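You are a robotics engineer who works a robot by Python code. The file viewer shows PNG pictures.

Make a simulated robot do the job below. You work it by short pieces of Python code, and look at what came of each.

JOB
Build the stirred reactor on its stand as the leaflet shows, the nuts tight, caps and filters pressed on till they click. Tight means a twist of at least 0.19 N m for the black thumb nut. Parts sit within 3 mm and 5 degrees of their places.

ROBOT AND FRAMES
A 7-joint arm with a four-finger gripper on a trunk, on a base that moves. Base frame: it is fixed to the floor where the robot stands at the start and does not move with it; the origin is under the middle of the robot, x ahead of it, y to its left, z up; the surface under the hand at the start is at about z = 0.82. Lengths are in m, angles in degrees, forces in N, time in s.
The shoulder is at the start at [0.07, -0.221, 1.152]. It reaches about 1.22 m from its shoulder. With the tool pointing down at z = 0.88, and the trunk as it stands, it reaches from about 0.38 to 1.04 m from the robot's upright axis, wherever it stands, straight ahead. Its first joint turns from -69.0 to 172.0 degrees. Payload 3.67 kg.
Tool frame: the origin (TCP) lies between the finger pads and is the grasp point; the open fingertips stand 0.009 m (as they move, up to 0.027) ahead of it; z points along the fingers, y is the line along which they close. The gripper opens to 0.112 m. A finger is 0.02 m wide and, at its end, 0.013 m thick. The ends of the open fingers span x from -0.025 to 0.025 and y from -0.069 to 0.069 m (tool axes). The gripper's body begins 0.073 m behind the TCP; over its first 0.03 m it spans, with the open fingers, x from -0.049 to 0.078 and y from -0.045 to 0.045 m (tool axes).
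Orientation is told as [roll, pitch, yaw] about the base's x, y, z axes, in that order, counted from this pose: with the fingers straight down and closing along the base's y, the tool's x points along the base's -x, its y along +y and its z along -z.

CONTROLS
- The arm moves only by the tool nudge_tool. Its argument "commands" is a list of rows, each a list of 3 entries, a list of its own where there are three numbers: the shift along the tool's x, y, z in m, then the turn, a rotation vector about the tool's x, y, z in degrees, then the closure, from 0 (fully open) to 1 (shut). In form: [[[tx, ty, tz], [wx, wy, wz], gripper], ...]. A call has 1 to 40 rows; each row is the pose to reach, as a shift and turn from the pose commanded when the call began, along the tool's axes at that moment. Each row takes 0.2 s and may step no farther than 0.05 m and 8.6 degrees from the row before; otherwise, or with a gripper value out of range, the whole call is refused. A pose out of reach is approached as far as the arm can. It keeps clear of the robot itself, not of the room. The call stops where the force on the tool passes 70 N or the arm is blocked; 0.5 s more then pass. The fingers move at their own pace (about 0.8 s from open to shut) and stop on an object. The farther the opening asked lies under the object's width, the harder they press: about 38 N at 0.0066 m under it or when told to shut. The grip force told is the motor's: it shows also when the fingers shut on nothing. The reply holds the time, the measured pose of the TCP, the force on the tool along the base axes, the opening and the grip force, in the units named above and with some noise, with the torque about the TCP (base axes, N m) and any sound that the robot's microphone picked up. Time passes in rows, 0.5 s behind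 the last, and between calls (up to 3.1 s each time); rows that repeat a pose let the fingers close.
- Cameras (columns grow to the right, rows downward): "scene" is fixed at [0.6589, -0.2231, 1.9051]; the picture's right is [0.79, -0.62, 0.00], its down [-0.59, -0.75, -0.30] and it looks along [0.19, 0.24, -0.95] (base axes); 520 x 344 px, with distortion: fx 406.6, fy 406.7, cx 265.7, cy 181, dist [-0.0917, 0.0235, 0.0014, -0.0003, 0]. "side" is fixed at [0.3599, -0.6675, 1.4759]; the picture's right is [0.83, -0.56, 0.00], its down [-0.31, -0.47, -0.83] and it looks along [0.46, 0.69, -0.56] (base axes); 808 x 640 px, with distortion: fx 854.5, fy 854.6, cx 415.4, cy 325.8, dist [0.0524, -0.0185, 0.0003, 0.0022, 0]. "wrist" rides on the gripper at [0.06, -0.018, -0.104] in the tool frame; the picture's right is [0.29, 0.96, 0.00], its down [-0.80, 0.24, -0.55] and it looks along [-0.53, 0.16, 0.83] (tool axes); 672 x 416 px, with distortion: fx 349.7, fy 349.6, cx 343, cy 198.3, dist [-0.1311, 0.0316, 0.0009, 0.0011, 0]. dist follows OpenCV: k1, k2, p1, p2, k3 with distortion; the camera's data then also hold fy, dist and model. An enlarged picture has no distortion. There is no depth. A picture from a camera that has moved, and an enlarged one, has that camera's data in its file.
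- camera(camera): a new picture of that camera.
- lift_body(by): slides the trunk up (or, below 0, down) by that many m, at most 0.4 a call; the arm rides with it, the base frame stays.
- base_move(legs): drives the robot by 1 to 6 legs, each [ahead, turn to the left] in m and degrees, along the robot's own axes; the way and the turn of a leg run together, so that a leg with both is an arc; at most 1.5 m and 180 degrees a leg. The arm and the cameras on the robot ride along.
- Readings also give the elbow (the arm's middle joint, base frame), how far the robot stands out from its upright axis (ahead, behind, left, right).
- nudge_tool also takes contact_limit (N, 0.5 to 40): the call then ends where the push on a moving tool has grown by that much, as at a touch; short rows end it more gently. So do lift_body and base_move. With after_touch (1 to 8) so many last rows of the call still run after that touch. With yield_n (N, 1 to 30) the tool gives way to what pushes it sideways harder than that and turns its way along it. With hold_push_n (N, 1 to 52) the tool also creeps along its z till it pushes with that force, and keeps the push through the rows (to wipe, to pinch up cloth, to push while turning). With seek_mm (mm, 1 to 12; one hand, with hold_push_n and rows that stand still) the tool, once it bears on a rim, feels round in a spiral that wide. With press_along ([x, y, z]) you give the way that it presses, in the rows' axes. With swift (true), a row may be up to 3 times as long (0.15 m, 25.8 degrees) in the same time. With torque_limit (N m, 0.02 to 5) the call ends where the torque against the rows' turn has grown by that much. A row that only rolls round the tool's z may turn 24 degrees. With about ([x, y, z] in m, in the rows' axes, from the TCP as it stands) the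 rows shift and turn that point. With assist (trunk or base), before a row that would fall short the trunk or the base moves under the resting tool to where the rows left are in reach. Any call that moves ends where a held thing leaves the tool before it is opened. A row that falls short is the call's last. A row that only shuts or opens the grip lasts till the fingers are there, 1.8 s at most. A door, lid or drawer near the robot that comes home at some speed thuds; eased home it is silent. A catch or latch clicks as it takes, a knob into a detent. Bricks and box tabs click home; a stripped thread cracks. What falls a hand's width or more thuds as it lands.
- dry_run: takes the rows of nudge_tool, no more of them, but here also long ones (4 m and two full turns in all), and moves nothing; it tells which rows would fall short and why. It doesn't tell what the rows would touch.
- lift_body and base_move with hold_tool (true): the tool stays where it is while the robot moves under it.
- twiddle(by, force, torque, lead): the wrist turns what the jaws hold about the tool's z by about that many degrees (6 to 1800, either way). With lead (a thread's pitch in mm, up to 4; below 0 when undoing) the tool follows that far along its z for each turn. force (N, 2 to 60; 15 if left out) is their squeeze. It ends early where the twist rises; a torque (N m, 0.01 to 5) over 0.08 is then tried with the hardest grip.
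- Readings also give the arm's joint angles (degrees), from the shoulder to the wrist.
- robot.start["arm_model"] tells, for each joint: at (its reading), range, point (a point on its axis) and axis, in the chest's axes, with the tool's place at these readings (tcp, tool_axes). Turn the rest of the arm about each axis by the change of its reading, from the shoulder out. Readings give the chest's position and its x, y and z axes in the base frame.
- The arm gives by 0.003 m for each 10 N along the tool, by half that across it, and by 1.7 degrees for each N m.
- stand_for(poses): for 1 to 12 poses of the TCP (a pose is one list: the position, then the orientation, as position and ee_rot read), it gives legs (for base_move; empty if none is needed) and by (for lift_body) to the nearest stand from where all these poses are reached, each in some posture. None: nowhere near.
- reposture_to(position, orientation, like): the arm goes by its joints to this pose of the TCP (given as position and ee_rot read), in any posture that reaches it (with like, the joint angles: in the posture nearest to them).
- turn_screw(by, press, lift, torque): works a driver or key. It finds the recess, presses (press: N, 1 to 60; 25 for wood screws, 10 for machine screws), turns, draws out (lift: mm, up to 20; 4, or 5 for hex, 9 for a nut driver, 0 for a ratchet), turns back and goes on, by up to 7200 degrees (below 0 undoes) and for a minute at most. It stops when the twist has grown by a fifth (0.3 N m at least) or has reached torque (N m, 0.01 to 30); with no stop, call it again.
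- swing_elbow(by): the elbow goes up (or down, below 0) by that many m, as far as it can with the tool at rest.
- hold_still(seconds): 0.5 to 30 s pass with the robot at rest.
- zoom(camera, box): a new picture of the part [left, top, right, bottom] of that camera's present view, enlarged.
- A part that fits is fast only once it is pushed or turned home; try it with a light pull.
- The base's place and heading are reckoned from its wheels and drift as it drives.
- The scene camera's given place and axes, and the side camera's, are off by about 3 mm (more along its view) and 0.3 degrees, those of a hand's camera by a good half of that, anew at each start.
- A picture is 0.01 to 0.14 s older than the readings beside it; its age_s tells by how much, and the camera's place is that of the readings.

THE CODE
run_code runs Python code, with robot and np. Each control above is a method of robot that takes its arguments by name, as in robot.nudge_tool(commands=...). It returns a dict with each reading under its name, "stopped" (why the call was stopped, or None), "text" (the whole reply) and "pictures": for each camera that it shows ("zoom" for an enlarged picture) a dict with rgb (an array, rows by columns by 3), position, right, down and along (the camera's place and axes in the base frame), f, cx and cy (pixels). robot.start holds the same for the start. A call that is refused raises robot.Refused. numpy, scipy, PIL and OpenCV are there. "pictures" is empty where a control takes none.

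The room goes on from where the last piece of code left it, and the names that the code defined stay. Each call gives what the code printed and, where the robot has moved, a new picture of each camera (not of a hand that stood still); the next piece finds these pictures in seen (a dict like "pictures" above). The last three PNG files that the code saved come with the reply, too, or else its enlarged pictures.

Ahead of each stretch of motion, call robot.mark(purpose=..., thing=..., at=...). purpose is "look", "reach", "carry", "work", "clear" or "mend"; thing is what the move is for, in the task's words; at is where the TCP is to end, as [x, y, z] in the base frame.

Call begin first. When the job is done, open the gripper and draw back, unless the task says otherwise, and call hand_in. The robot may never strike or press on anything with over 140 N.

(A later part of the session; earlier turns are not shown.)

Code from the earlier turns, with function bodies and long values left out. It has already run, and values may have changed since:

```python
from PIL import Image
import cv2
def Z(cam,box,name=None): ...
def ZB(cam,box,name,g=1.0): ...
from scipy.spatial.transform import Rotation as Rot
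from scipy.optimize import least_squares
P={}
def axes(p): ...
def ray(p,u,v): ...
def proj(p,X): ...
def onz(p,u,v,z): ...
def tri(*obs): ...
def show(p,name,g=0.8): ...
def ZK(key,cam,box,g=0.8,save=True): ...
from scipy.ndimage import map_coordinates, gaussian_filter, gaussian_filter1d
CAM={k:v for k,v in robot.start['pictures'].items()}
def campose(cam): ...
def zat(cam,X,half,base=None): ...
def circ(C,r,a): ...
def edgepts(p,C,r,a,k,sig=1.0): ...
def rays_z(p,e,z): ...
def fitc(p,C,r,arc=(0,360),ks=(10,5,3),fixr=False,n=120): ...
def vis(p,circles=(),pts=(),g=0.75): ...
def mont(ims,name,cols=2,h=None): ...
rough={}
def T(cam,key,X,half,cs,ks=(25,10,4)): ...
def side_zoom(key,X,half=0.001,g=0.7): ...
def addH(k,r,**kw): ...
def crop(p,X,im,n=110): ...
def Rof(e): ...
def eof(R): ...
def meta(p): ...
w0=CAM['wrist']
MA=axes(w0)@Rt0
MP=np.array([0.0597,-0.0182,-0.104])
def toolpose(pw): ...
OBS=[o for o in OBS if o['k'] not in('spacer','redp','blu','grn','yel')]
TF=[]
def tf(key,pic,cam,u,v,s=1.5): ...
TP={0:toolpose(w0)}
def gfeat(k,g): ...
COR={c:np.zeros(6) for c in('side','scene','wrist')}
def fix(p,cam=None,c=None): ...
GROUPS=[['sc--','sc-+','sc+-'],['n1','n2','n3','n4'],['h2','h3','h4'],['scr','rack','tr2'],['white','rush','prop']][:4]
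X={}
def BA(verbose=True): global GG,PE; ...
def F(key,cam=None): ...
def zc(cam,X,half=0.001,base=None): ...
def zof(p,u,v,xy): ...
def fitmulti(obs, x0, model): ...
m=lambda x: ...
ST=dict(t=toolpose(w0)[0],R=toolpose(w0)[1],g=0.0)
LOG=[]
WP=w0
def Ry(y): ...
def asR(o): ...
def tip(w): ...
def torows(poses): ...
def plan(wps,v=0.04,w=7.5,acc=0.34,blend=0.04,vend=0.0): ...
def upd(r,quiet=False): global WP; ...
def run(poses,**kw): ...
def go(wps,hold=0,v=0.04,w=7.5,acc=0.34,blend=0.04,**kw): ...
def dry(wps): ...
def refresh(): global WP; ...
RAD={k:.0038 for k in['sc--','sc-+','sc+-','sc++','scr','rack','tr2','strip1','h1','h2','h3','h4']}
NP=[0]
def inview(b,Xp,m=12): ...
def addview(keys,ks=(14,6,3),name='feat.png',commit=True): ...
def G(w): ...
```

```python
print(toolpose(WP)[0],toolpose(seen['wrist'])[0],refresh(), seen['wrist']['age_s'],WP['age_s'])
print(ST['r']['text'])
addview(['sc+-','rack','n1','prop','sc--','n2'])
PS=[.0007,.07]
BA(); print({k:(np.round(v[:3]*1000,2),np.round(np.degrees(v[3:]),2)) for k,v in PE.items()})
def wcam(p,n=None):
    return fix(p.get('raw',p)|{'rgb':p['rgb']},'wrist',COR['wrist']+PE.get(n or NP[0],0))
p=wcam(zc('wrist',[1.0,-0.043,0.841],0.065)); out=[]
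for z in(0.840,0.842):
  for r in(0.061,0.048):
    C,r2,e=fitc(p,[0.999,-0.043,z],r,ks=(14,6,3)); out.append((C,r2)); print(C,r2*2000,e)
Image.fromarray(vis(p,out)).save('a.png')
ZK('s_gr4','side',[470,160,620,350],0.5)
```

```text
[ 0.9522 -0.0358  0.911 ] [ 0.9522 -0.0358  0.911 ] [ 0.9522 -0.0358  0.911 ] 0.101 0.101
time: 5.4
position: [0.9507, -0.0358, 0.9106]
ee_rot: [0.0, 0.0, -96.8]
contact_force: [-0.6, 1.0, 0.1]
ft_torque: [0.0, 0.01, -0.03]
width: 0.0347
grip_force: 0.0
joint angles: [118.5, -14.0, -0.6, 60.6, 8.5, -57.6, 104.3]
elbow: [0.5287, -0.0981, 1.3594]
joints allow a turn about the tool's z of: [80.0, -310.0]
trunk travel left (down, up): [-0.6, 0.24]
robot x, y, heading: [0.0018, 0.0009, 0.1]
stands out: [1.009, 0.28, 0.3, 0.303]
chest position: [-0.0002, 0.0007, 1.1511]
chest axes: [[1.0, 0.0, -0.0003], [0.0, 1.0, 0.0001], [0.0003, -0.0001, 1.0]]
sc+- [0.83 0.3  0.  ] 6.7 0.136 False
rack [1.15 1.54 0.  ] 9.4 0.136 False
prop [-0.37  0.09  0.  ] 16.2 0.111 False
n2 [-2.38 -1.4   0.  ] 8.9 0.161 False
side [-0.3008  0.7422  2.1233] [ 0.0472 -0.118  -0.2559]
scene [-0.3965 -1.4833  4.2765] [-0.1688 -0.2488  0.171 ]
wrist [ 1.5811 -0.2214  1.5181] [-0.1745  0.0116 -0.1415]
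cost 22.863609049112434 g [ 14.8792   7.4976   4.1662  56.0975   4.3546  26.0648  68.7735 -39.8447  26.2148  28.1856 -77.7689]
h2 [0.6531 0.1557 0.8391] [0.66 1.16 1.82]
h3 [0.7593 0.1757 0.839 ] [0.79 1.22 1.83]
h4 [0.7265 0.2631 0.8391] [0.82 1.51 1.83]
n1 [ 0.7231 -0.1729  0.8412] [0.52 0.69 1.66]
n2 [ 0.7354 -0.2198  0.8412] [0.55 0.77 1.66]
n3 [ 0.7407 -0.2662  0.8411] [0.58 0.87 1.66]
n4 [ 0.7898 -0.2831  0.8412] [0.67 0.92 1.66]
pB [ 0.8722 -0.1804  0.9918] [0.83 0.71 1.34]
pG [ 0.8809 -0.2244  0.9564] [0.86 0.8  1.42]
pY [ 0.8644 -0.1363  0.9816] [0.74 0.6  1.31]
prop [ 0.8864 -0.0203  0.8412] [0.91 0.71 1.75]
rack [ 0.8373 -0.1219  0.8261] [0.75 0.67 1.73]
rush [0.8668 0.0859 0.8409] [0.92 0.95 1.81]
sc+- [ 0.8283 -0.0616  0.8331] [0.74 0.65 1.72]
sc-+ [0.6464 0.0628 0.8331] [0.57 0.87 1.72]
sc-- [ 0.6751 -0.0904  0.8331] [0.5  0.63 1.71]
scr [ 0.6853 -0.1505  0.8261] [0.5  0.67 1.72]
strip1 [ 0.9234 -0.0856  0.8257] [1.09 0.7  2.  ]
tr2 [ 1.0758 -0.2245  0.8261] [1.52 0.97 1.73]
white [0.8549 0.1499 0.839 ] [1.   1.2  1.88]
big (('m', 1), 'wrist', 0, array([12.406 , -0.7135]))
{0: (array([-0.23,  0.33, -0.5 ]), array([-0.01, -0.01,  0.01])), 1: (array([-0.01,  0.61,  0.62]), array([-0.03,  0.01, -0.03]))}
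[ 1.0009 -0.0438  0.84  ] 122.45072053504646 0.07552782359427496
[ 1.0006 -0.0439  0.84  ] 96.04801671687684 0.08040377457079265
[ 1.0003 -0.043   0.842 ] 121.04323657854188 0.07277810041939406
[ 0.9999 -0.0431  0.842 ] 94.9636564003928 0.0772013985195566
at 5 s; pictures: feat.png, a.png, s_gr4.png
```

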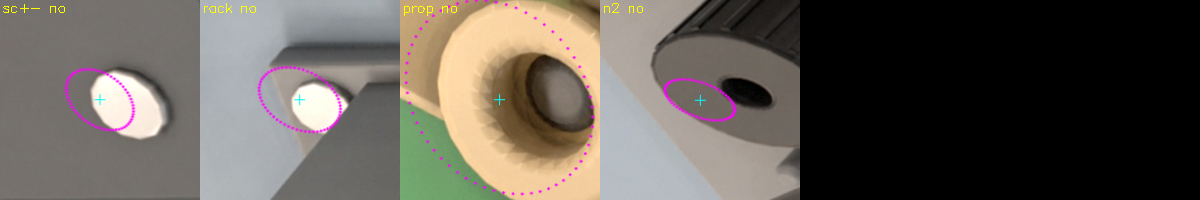

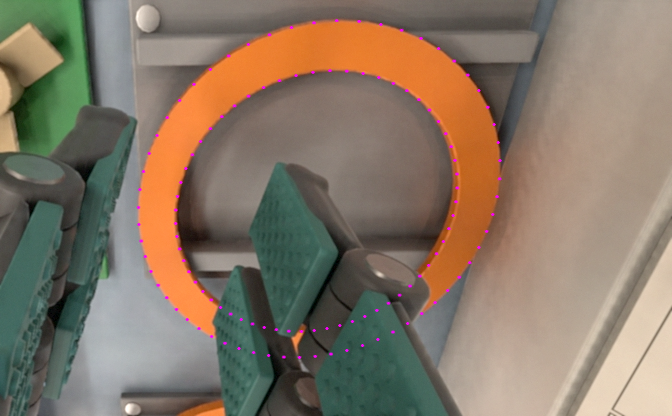

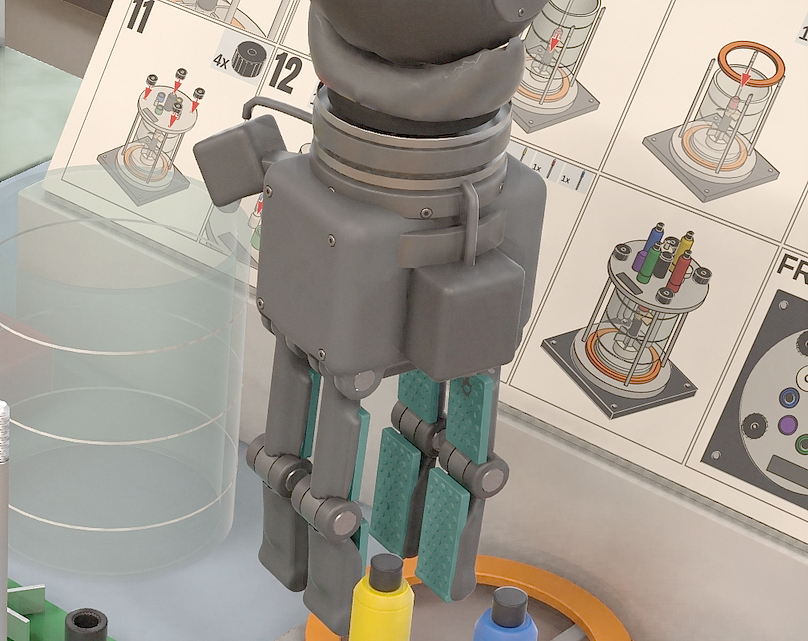

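```python
from scipy.sparse import lil_matrix
def hough(p,C,r,rng=0.004,arc=(0,360)):
    im=p.setdefault('_f',gaussian_filter(p['rgb'].astype(float),(1,1,0)))
    if '_g' not in p:
        s=gaussian_filter(np.sqrt(p['rgb'].astype(float)+4),(1.6,1.6,0)); p['_g']=(np.gradient(s,axis=1),np.gradient(s,axis=0))
    gx,gy=p['_g']; a=np.radians(np.linspace(*arc,48,endpoint=False))
    uv=proj(p,circ(C,r,a)); t=proj(p,circ(C,r,a+1e-3))-uv; t/=np.linalg.norm(t,axis=1)[:,None]; n=np.c_[t[:,1],-t[:,0]]
    k=int(rng*p['f']/np.linalg.norm(C-p['position']))+1; d=np.arange(-k,k+1,1)
    U=np.clip(np.round(uv[:,0][:,None,None]+d[None,None,:]).astype(int),0,im.shape[1]-1); V=np.clip(np.round(uv[:,1][:,None,None]+d[None,:,None]).astype(int),0,im.shape[0]-1)
    s=np.sqrt(np.linalg.norm(gx[V,U]*n[:,0,None,None,None]+gy[V,U]*n[:,1,None,None,None],axis=-1)).mean(0)
    j,i=np.unravel_index(s.argmax(),s.shape); c=proj(p,C)[0]+[d[i],d[j]]
    return onz(p,c[0],c[1],C[2])
def findc(p,C,r,rng=0.004,arc=(0,360),fixr=False):
    C=np.array(C,float); C=hough(p,C,r,rng,arc); return fitc(p,C,r,arc=arc,ks=(4,3),fixr=fixr)
def rv(v): return Rot.from_rotvec(v).as_matrix()
def meas_pose(pw,pos,rot):
    t,R=toolpose(pw); Q=Rof(rot); return (t+np.array(pos))/2, R@rv(Rot.from_matrix(R.T@Q).as_rotvec()/2)
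PM={0:meas_pose(w0,robot.start['position'],robot.start['ee_rot']),1:meas_pose(LOG[0][2],*LOG[0][:2]),2:meas_pose(LOG[1][2],*LOG[1][:2])}
TT=dict(PM)
def handcam(t,R,c=None):
    c=COR['wrist'] if c is None else c; A=MA@R.T
    return t+R@MP+A.T@c[:3], rv(c[3:]).T@A
def wpic(p,T=None):
    pos,A=handcam(*(T or (ST['t'],ST['R']))); q=dict(p); q['position']=pos; q['right'],q['down'],q['along']=A; return q
def nrm(o): p=o['p']; return np.array([(o['u'][0]-p['cx'])/p['f'],(o['u'][1]-p['cy'])/p['f']])
TF[:]=[o for o in TF if not(o['k']==('m',1) and o['cam']=='wrist')]
def tf2(key,p,u,v,pose,s=1.2,cam='side'): TF.append(dict(k=key,cam=cam,p=meta(p),u=np.array([u,v],float),s=s,pose=pose))
for k,u in {('s',1,-1,0):(361,279),('s',-1,-1,0):(567,290),('s',1,-1,1):(358,495),('s',-1,-1,1):(557,508)}.items(): tf2(k,P['s_gr3'],*u,1)
for k,u in {('s',1,-1,0):(267,191),('s',-1,-1,0):(332,241),('s',1,-1,1):(260,303),('s',-1,-1,1):(322,354)}.items(): tf2(k,P['s_gr4'],*u,2)
tf2(('s',1,-1,1),P['g1'],502,22,0); tf2(('s',-1,-1,1),P['s_gr'],560,20,0); tf2(('h',-1,-1),P['s_gr4'],362,382,2,2)
GG=np.r_[GG[:11],0.02,0.044,-0.13,-0.088]
def gfeat(k,g):
    if k[0]=='b': return np.array([k[2]*g[0]+k[1]*(g[1]-k[3]*g[2]),k[1]*g[3],g[4]])
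    if k[0]=='m': return np.array([g[5],k[1]*g[6],g[7]])
    if k[0]=='s': return np.array([k[1]*g[11],k[2]*g[12],g[13+k[3]]])
    return np.array([g[8]*(k[2] if len(k)>2 else 1),k[1]*g[9],g[10]])
BASE={c:(np.array(CAM[c]['position']),axes(CAM[c])) for c in('side','scene')}
def BA(verbose=False):
    global GG,SD
    keys=sorted({o['k'] for o in OBS}); ki={k:i for i,k in enumerate(keys)}
    poses=sorted({o['pose'] for o in OBS if o['cam']=='wrist'}|{o['pose'] for o in TF}); pi={k:i for i,k in enumerate(poses)}
    n1=18+len(GG); n0=n1+6*len(poses)
    pe0=[np.r_[TT[n][0]-PM[n][0],Rot.from_matrix(PM[n][1].T@TT[n][1]).as_rotvec()] for n in poses]
    x0=np.r_[COR['side'],COR['scene'],COR['wrist'],GG,np.ravel(pe0),np.concatenate([X.get(k,rough.get(k)) for k in keys])]
    AL=OBS+TF; N=np.array([nrm(o) for o in AL]); Wt=np.array([o['p']['f']/o['s'] for o in AL])
    ci=np.array([{'side':0,'scene':1}.get(o['cam'],2+pi.get(o['pose'],0)) for o in AL]); xi=np.array([ki[o['k']] for o in OBS]); ti=np.array([pi[o['pose']] for o in TF])
    def f(x,det=False):
        g=x[18:n1]; pe=x[n1:n0].reshape(-1,6); Xs=x[n0:].reshape(-1,3)
        Rs=np.array([PM[n][1] for n in poses])@rv(pe[:,3:]); ts=np.array([PM[n][0] for n in poses])+pe[:,:3]
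        cp=[];cA=[]
        for j,c in enumerate(('side','scene')):
            cc=x[6*j:6*j+6]; cp.append(BASE[c][0]+BASE[c][1].T@cc[:3]); cA.append(rv(cc[3:]).T@BASE[c][1])
        Hp=MP+MA.T@x[12:15]; HA=rv(x[15:18]).T@MA
        cp=np.r_[cp,ts+Rs@Hp]; cA=np.r_[cA,HA@Rs.transpose(0,2,1)]
        Y=np.r_[Xs[xi],ts[ti]+np.einsum('nij,nj->ni',Rs[ti],np.array([gfeat(o['k'],g) for o in TF]))]
        c=np.einsum('nij,nj->ni',cA[ci],Y-cp[ci]); e=(c[:,:2]/c[:,2:]-N)*Wt[:,None]
        if det: return e,ts,Rs
        r=[e.ravel()]
        for j,(sp,sr) in enumerate(((.003,.3),(.003,.3),(.0017,.17))):
            r+=[x[6*j:6*j+3]/(sp*np.array([.7,.7,1.4])),x[6*j+3:6*j+6]/np.radians(sr*.8)]
        r+=[(pe[:,:3]/PS[0]).ravel(),(pe[:,3:]/np.radians(PS[1])).ravel(),[(g[0]-.015)/.0005,(g[3]-.056)/.0005,(g[4]-.0048)/.0007]]
        for Gp in GROUPS:
            z=np.array([Xs[ki[k],2] for k in Gp if k in ki]); r.append((z-z.mean())/.0001)
        return np.concatenate(r)
    o=least_squares(f,x0,x_scale=1e-3,loss='soft_l1',f_scale=2.,max_nfev=30); x=o.x
    COR.update(side=x[:6],scene=x[6:12],wrist=x[12:18]); GG=x[18:n1]; e,ts,Rs=f(x,True)
    for n in poses: TT[n]=(ts[pi[n]],Rs[pi[n]])
    for k in keys: X[k]=x[n0+3*ki[k]:n0+3*ki[k]+3]
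    sd=np.sqrt(np.diag(np.linalg.pinv(o.jac.T@o.jac)))
    print('cost',round(o.cost,1),'n',len(AL),'wrist',COR['wrist'][:3]*1000,np.degrees(COR['wrist'][3:]),'sd',np.round(sd[12:15]*1000,2))
    print('plate screw',X['rack'],'pose errs',{n:list(np.round((TT[n][0]-PM[n][0])*1000,1)) for n in poses[-4:]})
    if verbose:
        print(GG*1000)
        for k in keys: print(k,X[k],np.round(sd[n0+3*ki[k]:n0+3*ki[k]+3]*1000,2))
    for a,b in zip(AL,e):
        if np.linalg.norm(b)>3: print('big',a['k'],a['cam'],a['pose'],np.round(b,1))
def zc(cam,Xp,half=0.001):
    p=zat(cam,Xp,half,WP if cam=='wrist' else None); q=wpic(p) if cam=='wrist' else fix(p,cam); q['raw']=meta(p); return q
def addobs(n,keys,cam='wrist',rng=0.004,name='feat.png'):
    ims=[]
    for k in keys:
        Xp=X.get(k,rough.get(k))
        if not inview(WP if cam=='wrist' else CAM[cam],Xp): continue
        p=zc(cam,Xp,RAD[k]*1.3+0.003); C1,r,e=findc(p,Xp,RAD[k],rng)
        ok=e<0.07 and abs(r-RAD[k])<0.0003
        print(k,np.round((C1-Xp)*1000,2),round(r*2000,1),round(e,3),ok,end=' | ')
        if ok: OBS.append(dict(k=k,cam=cam,p=p['raw'],u=proj(p,C1)[0],pose=n,s=0.8*max(1,p['f']/np.linalg.norm(Xp-p['position'])/5000)))
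        im=crop(p,C1,vis(p,[(C1,r)],[C1]),100); cv2.putText(im,k+(' ok' if ok else ' no'),(2,12),0,0.45,(255,255,0)); ims.append(im)
    print()
    if ims and name: mont(ims,name,cols=6)
ST['t'],ST['R']=PM[2]; PS=[.0005,.05]
addobs(2,['sc+-','rack','prop','n2','n1'])
BA(True); print(TT[2][0],eof(TT[2][1]))
```

```text
sc+- [1.69 0.1  0.  ] 7.2 0.048 True | rack [1.94 0.42 0.  ] 7.3 0.085 False | prop [1.53 0.1  0.  ] 17.8 0.025 True | n2 [2.66 1.23 0.  ] 6.8 0.042 True | 
cost 24.9 n 101 wrist [ 1.7695 -0.4481  0.9845] [-0.2449 -0.0684 -0.1404] sd [0.15 0.37 0.64]
plate screw [ 0.8377 -0.122   0.8255] pose errs {0: [np.float64(-0.2), np.float64(0.1), np.float64(0.4)], 1: [np.float64(0.9), np.float64(-0.3), np.float64(-0.4)], 2: [np.float64(-0.4), np.float64(0.1), np.float64(0.0)]}
[  14.9558    7.5323    4.1883   56.4205    4.5642   26.5011   68.9861  -40.0031   26.616    28.3505  -77.9539   19.132    40.7663 -129.1469
  -87.2219]
h2 [0.6531 0.1561 0.8382] [0.64 0.71 0.95]
h3 [0.7596 0.1762 0.8382] [0.64 0.7  0.96]
h4 [0.7267 0.2636 0.8382] [0.72 0.87 0.96]
n1 [ 0.7231 -0.173   0.8407] [0.47 0.43 0.85]
n2 [ 0.7355 -0.22    0.8407] [0.48 0.46 0.85]
n3 [ 0.7407 -0.2665  0.8407] [0.5  0.51 0.85]
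n4 [ 0.79   -0.2834  0.8407] [0.51 0.51 0.85]
pB [ 0.8724 -0.1805  0.9917] [0.57 0.46 0.87]
pG [ 0.8812 -0.2246  0.9563] [0.56 0.48 0.87]
pY [ 0.8647 -0.1363  0.9814] [0.44 0.37 0.8 ]
prop [ 0.887  -0.0201  0.8405] [0.45 0.39 0.86]
rack [ 0.8377 -0.122   0.8255] [0.45 0.39 0.87]
rush [0.8674 0.0863 0.8402] [0.54 0.52 0.95]
sc+- [ 0.8286 -0.0616  0.8325] [0.44 0.37 0.85]
sc-+ [0.6464 0.0629 0.8324] [0.57 0.57 0.86]
sc-- [ 0.6751 -0.0904  0.8324] [0.5  0.44 0.85]
scr [ 0.6853 -0.1506  0.8255] [0.49 0.45 0.87]
strip1 [ 0.924  -0.0856  0.8253] [0.65 0.41 1.29]
tr2 [ 1.077  -0.2248  0.8255] [0.74 0.59 0.88]
white [0.8555 0.1504 0.8382] [0.68 0.73 1.04]
[ 0.951  -0.0357  0.9108] [ -0.0372   0.0034 -96.786 ]
at 5 s; pictures: feat.png
```

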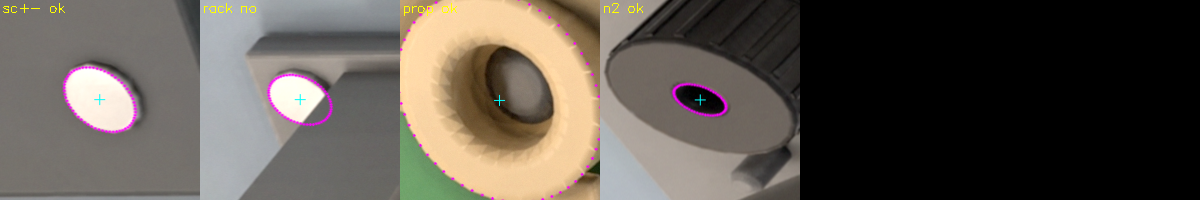

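```python
ST['t'],ST['R']=TT[2]
p=zc('wrist',[1.0,-0.043,0.841],0.065)
for r in(0.061,0.048):
    C,r2,e=fitc(p,[0.999,-0.043,0.840],r,ks=(14,6,3)); print(C,r2*2000,e)
RING1=C
def upd(r,quiet=False):
    global WP
    pw=(r.get('pictures') or {}).get('wrist') or robot.camera(camera='wrist')['pictures']['wrist']
    WP=pw; t,R=meas_pose(pw,r['position'],r['ee_rot']); ST.update(t=t,R=R,w=r['width'],r=r); LOG.append((np.array(r['position']),np.array(r['ee_rot']),meta(pw)))
    if not quiet:
        print('t',r['time'],'tcp',t,'rot',np.round(eof(R),2),'d',np.round((toolpose(pw)[0]-r['position'])*1000,1),'F',r['contact_force'],'T',r['ft_torque'],'w',r['width'],'gf',r['grip_force'],'stop',r['stopped'])
        known=('time','position','ee_rot','contact_force','ft_torque','width','grip_force','joint','elbow','trunk','robot x','stands','chest')
        ex=[l for l in r['text'].split('\n') if not l.startswith(known)]
        if ex: print('   ',ex)
    return r
a=np.radians(173); tgt=np.r_[RING1[:2]+0.051*np.array([np.cos(a),np.sin(a)]),0.861]; print(tgt)
go([([tgt[0],tgt[1],0.885],-97,G(0.032)),(tgt,-97,None)],v=0.02,contact_limit=8)
```

```text
[ 0.9997 -0.0437  0.84  ] 122.61625908679268 0.06673355515616347
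[ 0.9993 -0.0438  0.84  ] 96.17580808222014 0.11914316182983983
[ 0.9487 -0.0376  0.861 ]
t 7.7 tcp [ 0.948  -0.0381  0.8634] rot [ -0.09  -0.02 -97.25] d [ 1.  -0.5 -0.4] F [0.1, -0.6, 2.6] T [-0.05, -0.07, 0.04] w 0.0325 gf 0.0 stop None
at 8 s; pictures: scene, wrist, side, 146_zoom.png
```

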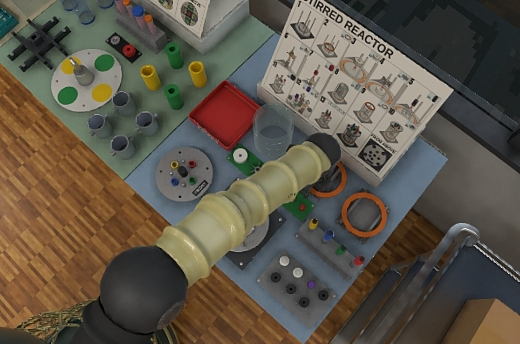

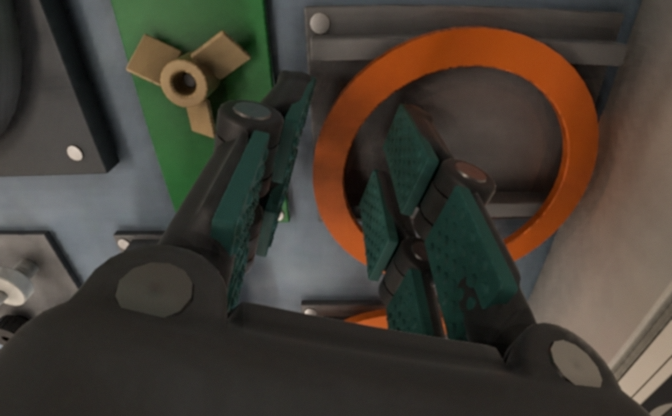

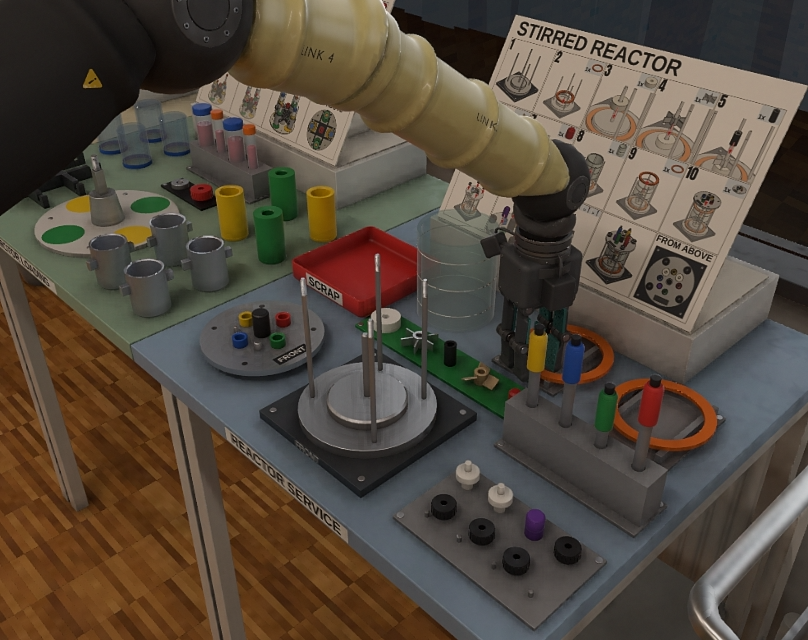

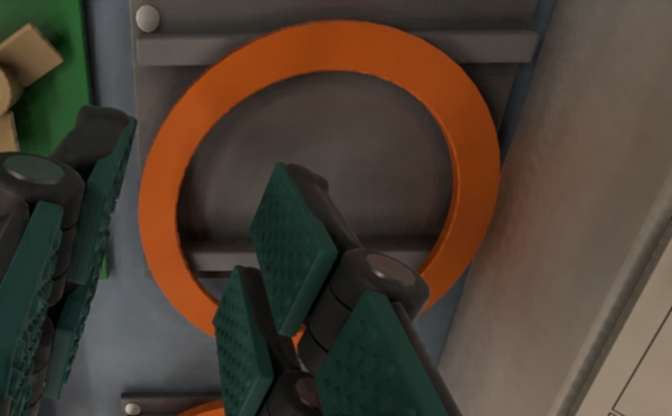

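```python
def G(w): return float(np.clip(1-(w-0.0003)/0.1121,0,1))
def grip(w,n=2):
    g=G(w) if w>0 else 1.0
    r=robot.nudge_tool(commands=[[[0,0,0],[0,0,0],g]]*n); ST['g']=g; return upd(r)
grip(0.014)
p=zc('wrist',ST['t']+[0.01,0.01,-0.025],0.03); show(p,'a.png',0.6)
p=zc('side',ST['t']+[0.0,0.0,-0.015],0.03); show(p,'b.png',0.6)
```

```text
t 8.8 tcp [ 0.9488 -0.0382  0.8628] rot [  0.37  -0.13 -97.22] d [ 1.5 -0.2 -0.7] F [1.0, -0.9, 2.8] T [-0.01, 0.02, 0.01] w 0.019 gf 21.7 stop None
    ['mean force: [0.7, -0.32, 3.29]']
at 9 s; pictures: scene, wrist, side, a.png, b.png
```

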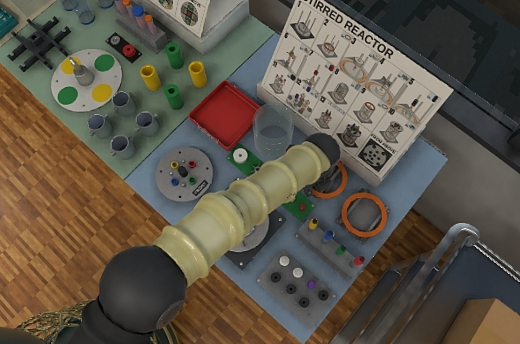

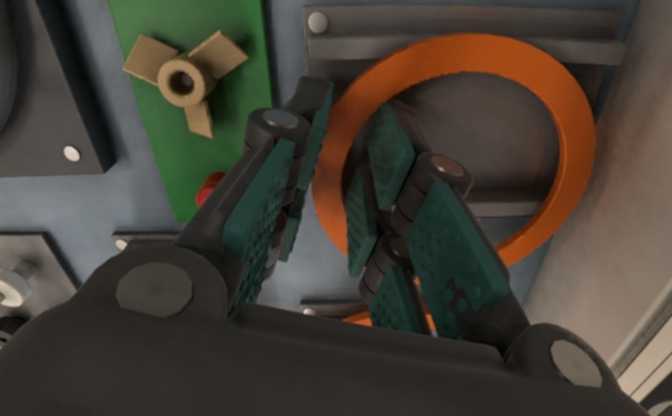

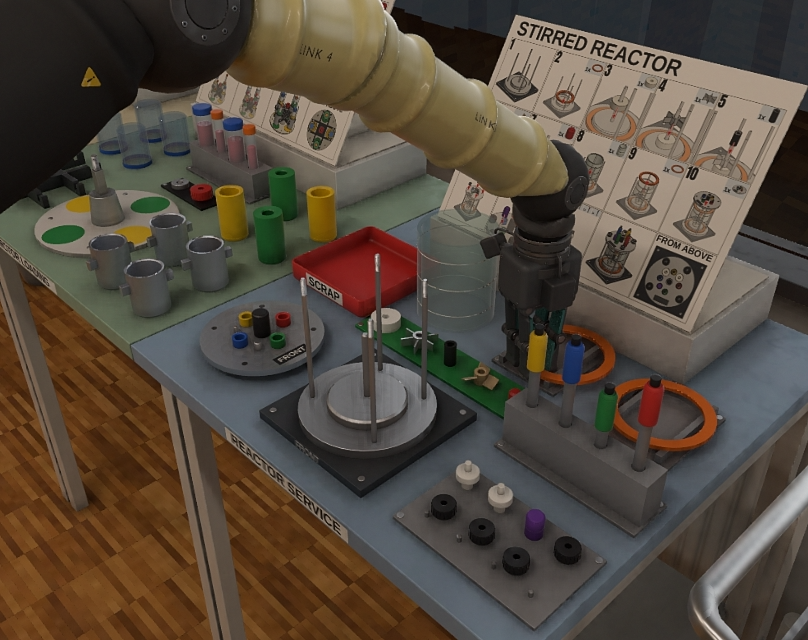

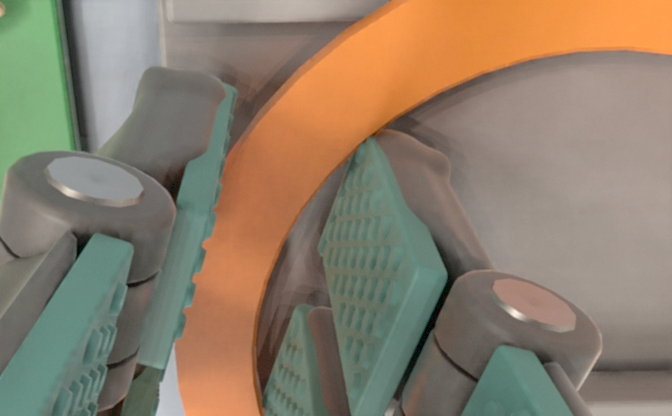

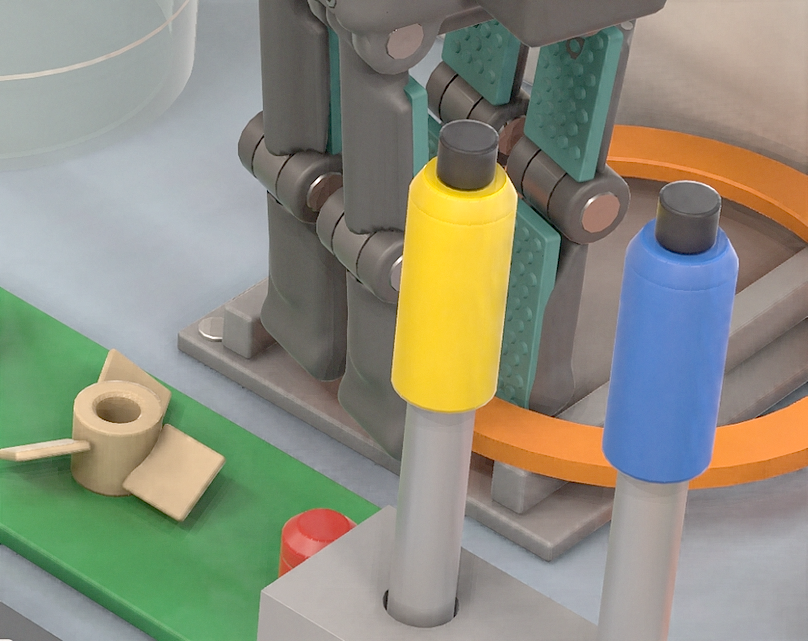

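```python
SC=np.array([0.7373,0.0010])
def rimpt(c,ang,r): a=np.radians(ang); return np.array(c[:2])+r*np.array([np.cos(a),np.sin(a)])
q=rimpt(SC,186.5,0.051)
robot.mark(purpose='carry',thing='orange gasket ring',at=[q[0],q[1],0.885])
t=ST['t']
go([([t[0],t[1],0.93],-97,None),([0.90,-0.03,1.06],-94,None),([q[0]+0.02,q[1],1.062],-83.5,None),([q[0],q[1],1.046],-83.5,None)],hold=1,blend=0.06)
```

```text
t 11.9 tcp [ 0.686  -0.0065  1.0465] rot [ -0.28   0.06 -83.59] d [ 1.2  0.  -0.9] F [-1.3, 0.1, -0.2] T [0.02, 0.03, 0.01] w 0.019 gf 22.1 stop None
at 12 s; pictures: scene, wrist, side
```

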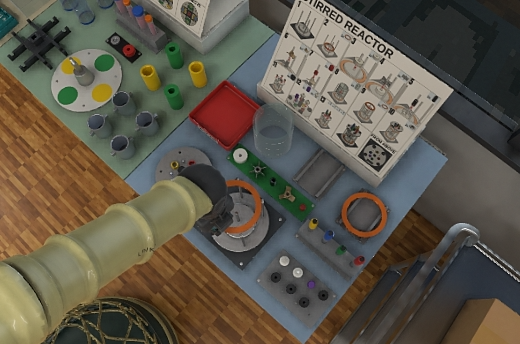

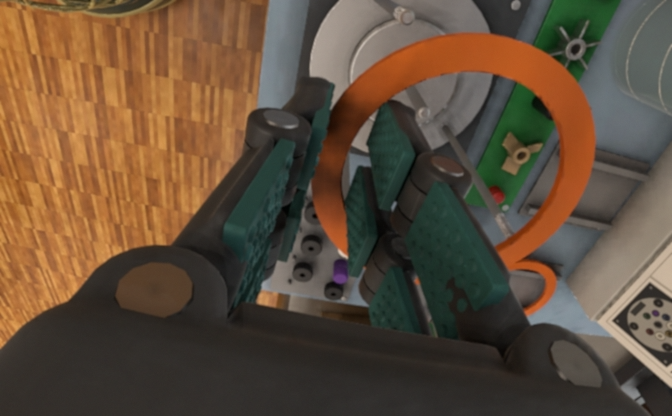

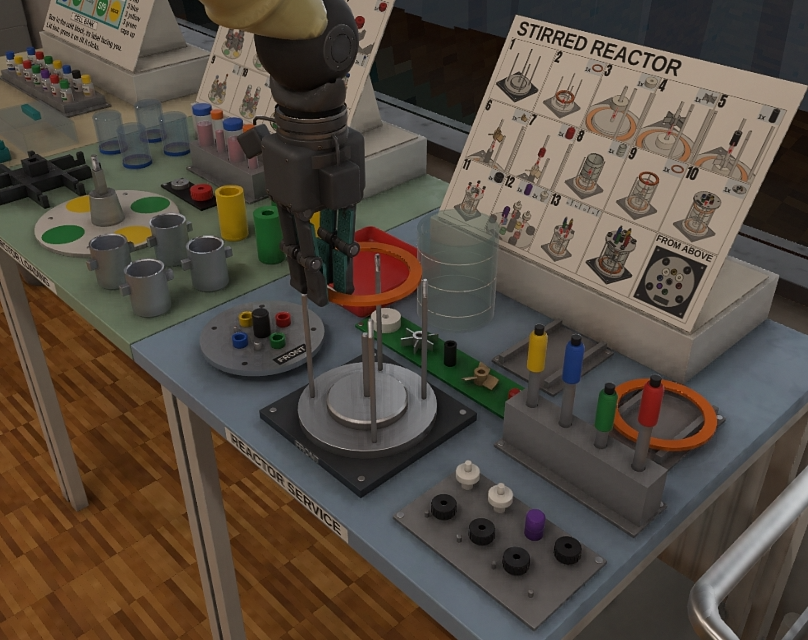

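```python
def findg(p,C,r,e1,e2,rng=0.003):
    if '_g' not in p:
        s=gaussian_filter(np.sqrt(p['rgb'].astype(float)+4),(1.2,1.2,0)); p['_g']=(np.gradient(s,axis=1),np.gradient(s,axis=0))
    gx,gy=p['_g']; a=np.linspace(0,2*np.pi,40,endpoint=False); cf=lambda a:C+r*(np.cos(a)[:,None]*e1+np.sin(a)[:,None]*e2)
    uv=proj(p,cf(a)); t=proj(p,cf(a+1e-3))-uv; t/=np.linalg.norm(t,axis=1)[:,None]; n=np.c_[t[:,1],-t[:,0]]
    def sc(dx,dy):
        U=uv[:,0][:,None,None]+dx[None,None,:]+0*dy[None,:,None]; V=uv[:,1][:,None,None]+dy[None,:,None]+0*dx[None,None,:]
        s=0
        for c in range(3): s=s+(map_coordinates(gx[...,c],[V,U],order=1)*n[:,0,None,None]+map_coordinates(gy[...,c],[V,U],order=1)*n[:,1,None,None])**2
        s=(s**.25).mean(0); j,i=np.unravel_index(s.argmax(),s.shape); return dx[i],dy[j],s.max()/np.median(s)
    k=int(rng*p['f']/np.linalg.norm(C-p['position']))+1; d=np.arange(-k,k+1.)
    x,y,q=sc(d,d); d=np.arange(-1,1.01,.2); x,y,_=sc(x+d,y+d)
    return proj(p,C)[0]+[x,y],q
def addgrip(n,name='gr.png'):
    t,R=ST['t'],ST['R']; sp=BASE['side'][0]; d=R.T@(sp-t); d/=np.linalg.norm(d); sy=int(np.sign(d[1])); ims=[]
    if abs(d[1])<0.25: return
    cen=t+R@np.array([0,sy*0.04,-0.108])
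    if not inview(CAM['side'],cen,40): return
    p=zc('side',cen,0.04); im=vis(p,g=0.5)
    for sx in(1,-1):
        for j in(0,1):
            k=('s',sx,sy,j); C=t+R@gfeat(k,GG); u,q=findg(p,C,0.0019,R[:,0],R[:,2])
            print(k,np.round(u-proj(p,C)[0],1),round(q,2),end=' | ')
            if q>1.8: TF.append(dict(k=k,cam='side',p=p['raw'],u=u,s=1.0,pose=n))
            cv2.drawMarker(im,(int(round(u[0])),int(round(u[1]))),(0,255,255) if q>1.8 else (255,0,0),cv2.MARKER_CROSS,12,1)
    print()
    if name: Image.fromarray(im).save(name)
def locate(keys,grip=True,verbose=False,name='feat.png',gname=None):
    NP[0]+=1; n=NP[0]; PM[n]=TT[n]=(ST['t'],ST['R'])
    addobs(n,keys,name=name)
    if grip: addgrip(n,gname)
    BA(verbose); ST['t'],ST['R']=TT[n]; print('tool',ST['t'],np.round(eof(ST['R']),2)); return n
rough['sc++']=X['sc+-']+X['sc-+']-X['sc--']
locate(['sc++','rush','prop','strip1','n2','n3','n4'],gname='gr.png')
```

```text
rush [0.66 0.75 0.  ] 18.1 0.038 True | prop [0.88 0.75 0.  ] 18.1 0.05 True | strip1 [1.05 0.58 0.  ] 7.8 0.044 True | n2 [0.86 0.36 0.  ] 6.9 0.065 True | n3 [0.83 0.17 0.  ] 7.0 0.073 False | n4 [1.06 0.09 0.  ] 6.7 0.061 True | 
('s', 1, -1, 0) [2.4 5.2] 2.76 | ('s', 1, -1, 1) [2.6 6. ] 3.15 | ('s', -1, -1, 0) [1.8 5.2] 3.69 | ('s', -1, -1, 1) [1.8 5.8] 2.67 | 
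cost 28.5 n 110 wrist [ 1.8204 -0.4379  0.9968] [-0.2349 -0.0927 -0.1143] sd [0.14 0.37 0.62]
plate screw [ 0.8378 -0.1219  0.8256] pose errs {0: [np.float64(-0.1), np.float64(0.3), np.float64(0.6)], 1: [np.float64(1.0), np.float64(-0.1), np.float64(-0.3)], 2: [np.float64(-0.3), np.float64(0.2), np.float64(0.1)], 3: [np.float64(-0.2), np.float64(-0.6), np.float64(-0.3)]}
tool [ 0.6858 -0.0071  1.0462] [ -0.29   0.09 -83.63]
at 12 s; pictures: feat.png, gr.png
```

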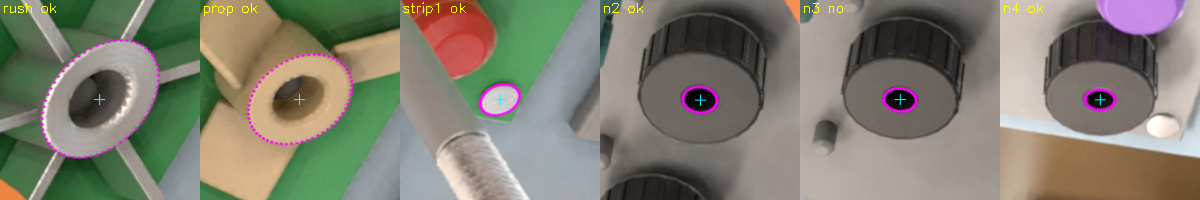

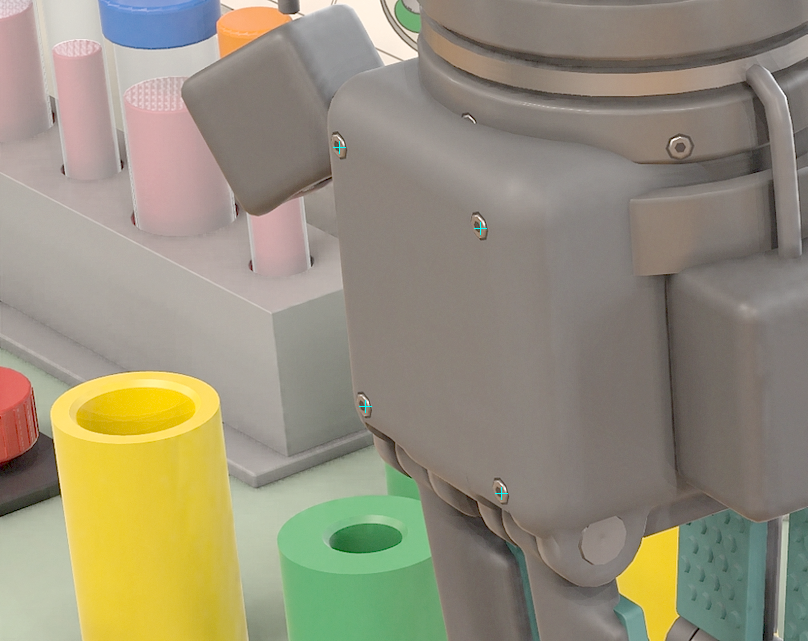

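```python
def cylplane(p,xy,z0,z1,r,k=0.003,n=25):
    """vertical cylinder: returns (normal, offset, width) of the vertical plane through its axis and the camera"""
    im=p.setdefault('_f',gaussian_filter(p['rgb'].astype(float),(1,1,0)))
    d=np.array(xy[:2])-p['position'][:2]; d/=np.linalg.norm(d); nn=np.array([-d[1],d[0]])
    s=np.arange(-r-k,r+k,0.00004); zs=np.linspace(z0,z1,n)
    Q=np.concatenate([np.broadcast_to((np.array(xy[:2])+s[:,None]*nn)[None],(n,len(s),2)),np.broadcast_to(zs[:,None,None],(n,len(s),1))],-1)
    uv=proj(p,Q.reshape(-1,3)); pr=np.stack([map_coordinates(np.sqrt(im[...,c]+4),[uv[:,1],uv[:,0]],order=1,mode='nearest') for c in range(3)],-1).reshape(n,len(s),3)
    g=np.sqrt(np.linalg.norm(gaussian_filter1d(pr,2,axis=1,order=1),axis=-1)).mean(0)
    best=None
    for m in range(int((2*r-0.0005)/0.00004),int((2*r+0.0005)/0.00004)):
        sc=g[:-m]*g[m:]; i=sc.argmax()
        if best is None or sc[i]>best[0]: best=(sc[i],(s[i]+s[i+m])/2,m*0.00004)
    return nn,np.dot(nn,xy[:2])+best[1],best[2],best[1]
def xy2(*pl):
    A=np.array([a[0] for a in pl]); b=np.array([a[1] for a in pl]); return np.linalg.lstsq(A,b,rcond=None)[0]
def old(p,n): return wpic({**p.get('raw',p),'rgb':p['rgb']},TT[n])
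def sfix(p,cam='side'): return fix({**p.get('raw',p),'rgb':p['rgb']},cam)
ps=zc('side',[SC[0],SC[1],0.85],0.08); pw=zc('wrist',[SC[0],SC[1],0.85],0.09)
for p in(ps,pw,old(P['stand_wrist'],0),sfix(P['stand_side'])):
    for z in(0.843,0.844):
        print(z,fitc(p,[SC[0],SC[1],z],0.08,ks=(6,3)))
w_0=old(P['w_st'],0)
for k in('rod--','rod-+','rod+-','rod++','shaft'):
    c=rough[k]; r=0.004 if k=='shaft' else 0.003
    z=(0.87,0.93) if k in('shaft','rod--') else (0.90,0.98)
    a=cylplane(zc('side',[c[0],c[1],np.mean(z)],0.05),c,*z,r); b=cylplane(w_0,c,*z,r,k=0.002)
    q=xy2(a,b); print(k,q,a[2:],b[2:],np.hypot(*(q-SC)),np.degrees(np.arctan2(*(q-SC)[::-1])))
p=zc('wrist',ST['t']+ST['R']@[0,0.051,0.023],0.07); out=[]
for z in(1.022,1.024):
  for r in(0.061,0.048):
    C,r2,e=fitc(p,[SC[0],SC[1],z],r,ks=(14,6,3)); out.append((C,r2)); print('wrist ring',C,r2*2000,e)
p2=zc('side',[SC[0],SC[1],1.02],0.06); out2=[]
for z in(1.022,1.024):
    C,r2,e=fitc(p2,[SC[0],SC[1],z],0.061,arc=(-80,120),ks=(14,6,3)); out2.append((C,r2)); print('side ring',C,r2*2000,e)
mont([vis(p,out),vis(p2,out2)],'a.png')
```

```text
0.843 (array([0.7379, 0.0015, 0.843 ]), np.float64(0.08005706292206032), np.float64(0.09453330075614302))
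0.844 (array([0.7373, 0.0004, 0.844 ]), np.float64(0.07992945665963985), np.float64(0.0758266946634667))
0.843 (array([0.7377, 0.0009, 0.843 ]), np.float64(0.08006594045316663), np.float64(0.08769758249392579))
0.844 (array([0.7374, 0.0011, 0.844 ]), np.float64(0.07980293186169211), np.float64(0.08690566533709615))
0.843 (array([0.7377, 0.001 , 0.843 ]), np.float64(0.08011103366730628), np.float64(0.031775619734761285))
0.844 (array([0.7375, 0.0007, 0.844 ]), np.float64(0.07994833992693008), np.float64(0.014807758335767807))
0.843 (array([0.7379, 0.0015, 0.843 ]), np.float64(0.08005857525550007), np.float64(0.09906180779415547))
0.844 (array([0.7373, 0.0005, 0.844 ]), np.float64(0.07993532099752781), np.float64(0.08187960632854291))
rod-- [ 0.71   -0.0595] (0.005920000000000001, np.float64(-0.0001999999999999849)) (0.0058000000000000005, np.float64(-0.0004199999999999881)) 0.06638693869411795 -114.2932531414508
rod-+ [0.6903 0.0472] (0.005960000000000001, np.float64(2.0000000000015665e-05)) (0.005880000000000001, np.float64(-1.9999999999987042e-05)) 0.06585892074087979 135.47073862326772
rod+- [ 0.7975 -0.0266] (0.006, np.float64(0.00036000000000001656)) (0.0061600000000000005, np.float64(0.0005600000000000145)) 0.06616415528807612 -24.616989150044848
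rod++ [0.7835 0.0477] (0.005960000000000001, np.float64(0.0003400000000000165)) (0.006240000000000001, np.float64(0.0005600000000000145)) 0.0656686686657909 45.325646393479786
shaft [ 0.7364 -0.0002] (0.0074800000000000005, np.float64(0.0005400000000000196)) (0.00788, np.float64(-1.999999999998444e-05)) 0.0015491592918612336 -126.39256713698941
wrist ring [ 0.7368 -0.0024  1.022 ] 123.42904372113009 0.1411877460809445
wrist ring [ 0.7354 -0.0003  1.022 ] 91.99159154639109 0.14210335363280813
wrist ring [ 0.7356 -0.0016  1.024 ] 121.49455730879495 0.14783340758563537
wrist ring [0.7344 0.0006 1.024 ] 90.29156211503647 0.19232959637456581
side ring [0.7374 0.0003 1.022 ] 122.72369371817257 0.08240013902474988
side ring [ 0.7357 -0.0026  1.024 ] 122.23799964303166 0.07873359415688092
at 12 s; pictures: a.png
```

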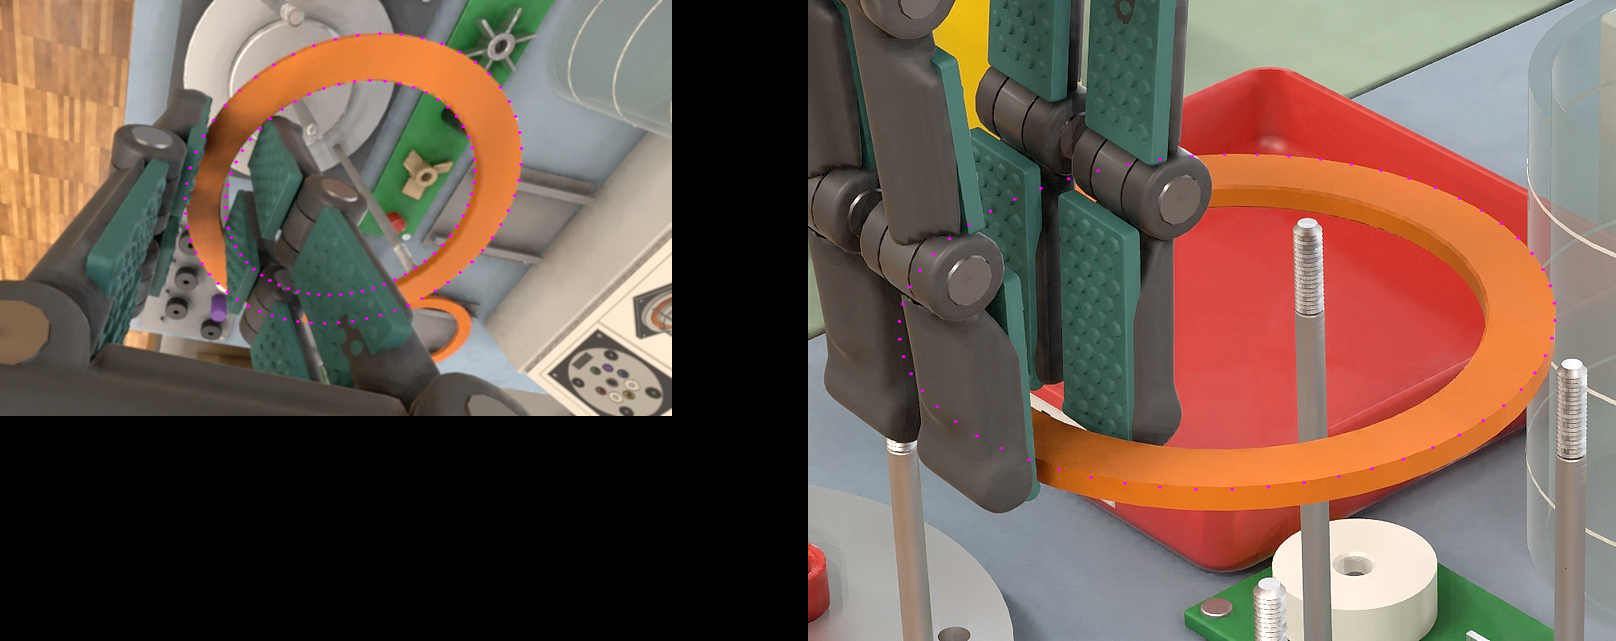

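```python
SC=np.array([0.7376,0.0009]); SY=10.45
RODS={k:rimpt(SC,SY+a,0.066) for k,a in{'--':-125,'-+':125,'+-':-35,'++':35}.items()}
q=rimpt(SC,186.5,0.051)
go([([q[0],q[1],1.040],-83.5,None),([q[0],q[1],0.938],-83.5,None)],v=0.012,blend=0.003,contact_limit=5)
```

```text
t 17.0 tcp [ 0.6869 -0.004   0.9384] rot [ -0.07  -0.22 -83.08] d [-0.  -0.5  0.5] F [-0.1, -0.5, 0.8] T [-0.03, -0.02, 0.01] w 0.019 gf 21.6 stop None
at 17 s; pictures: scene, wrist, side
```

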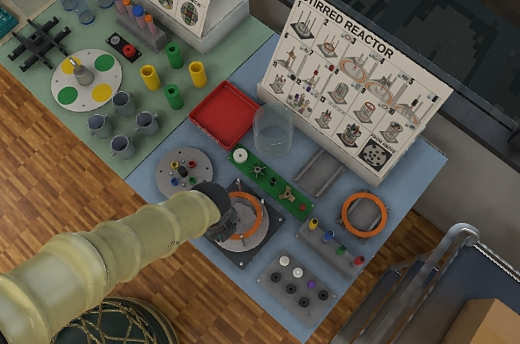

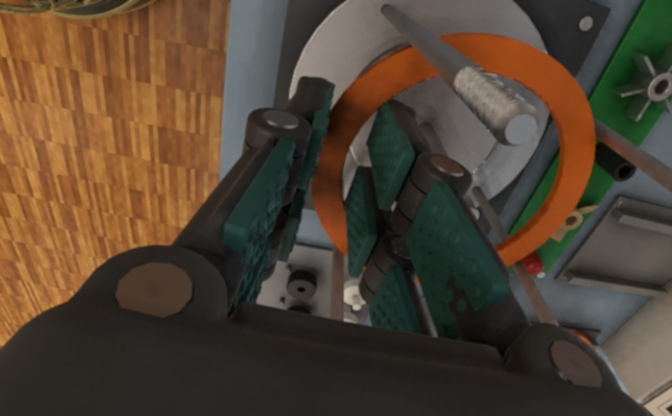

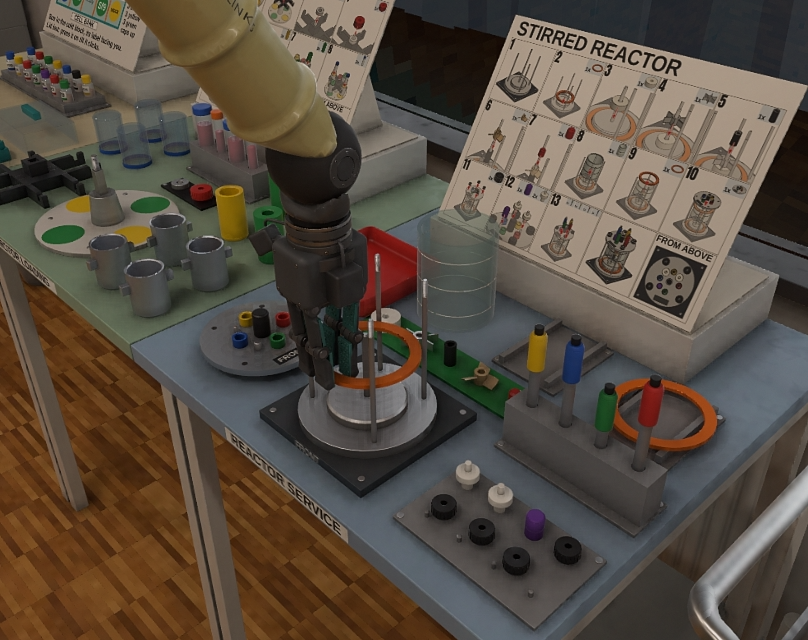

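```python
locate(['sc++','rush','n3','n2'],gname=None,name=None)
print([ (k,np.round(ST['R'].T@(np.r_[v,1]-ST['t'])*1000,1)[:2]) for k,v in RODS.items()])
print('ring centre',ST['t']+ST['R']@[0,0.051,0.024])
go([([q[0],q[1],0.8845],-83.5,None)],v=0.012,contact_limit=5)
p=zc('side',[SC[0],SC[1],0.86],0.07); Image.fromarray(vis(p)).save('a.png')
print('ring centre',ST['t']+ST['R']@[0,0.051,0.024])
```

```text
sc++ [-1.95  0.72  0.  ] 7.6 0.027 True | n3 [1.77 6.97 0.  ] 7.4 0.178 False | n2 [ 4.61 -1.46  0.  ] 7.1 0.182 False | 
('s', 1, -1, 0) [ 6.2 -5.8] 2.58 | ('s', 1, -1, 1) [6. 0.] 2.58 | ('s', -1, -1, 0) [ 5.8 -6.4] 4.31 | ('s', -1, -1, 1) [ 6.  -5.8] 1.89 | 
cost 37.5 n 115 wrist [ 1.823  -0.4223  0.8527] [-0.2281 -0.0928 -0.1094] sd [0.13 0.37 0.61]
plate screw [ 0.8376 -0.1219  0.8253] pose errs {1: [np.float64(0.9), np.float64(-0.1), np.float64(-0.4)], 2: [np.float64(-0.4), np.float64(0.2), np.float64(-0.1)], 3: [np.float64(-0.5), np.float64(-0.5), np.float64(-0.5)], 4: [np.float64(0.7), np.float64(-0.0), np.float64(0.4)]}
big ('s', 1, -1, 1) side 4 [-0.1 -4.5]
tool [ 0.6876 -0.0041  0.9389] [ -0.08  -0.24 -83.07]
[('--', array([-57.6,  15.7])), ('-+', array([50.3,  9.1])), ('+-', array([-35.8, 106.5])), ('++', array([ 39.8, 101.8]))]
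ring centre [0.7382 0.002  0.9148]
t 19.6 tcp [ 0.6874 -0.0043  0.8851] rot [  0.26   0.17 -83.62] d [ 1.1 -0.2  0.9] F [-0.4, -0.2, -0.4] T [0.01, 0.06, 0.0] w 0.019 gf 21.4 stop None
ring centre [0.7382 0.0015 0.8614]
at 20 s; pictures: scene, wrist, side, a.png
```

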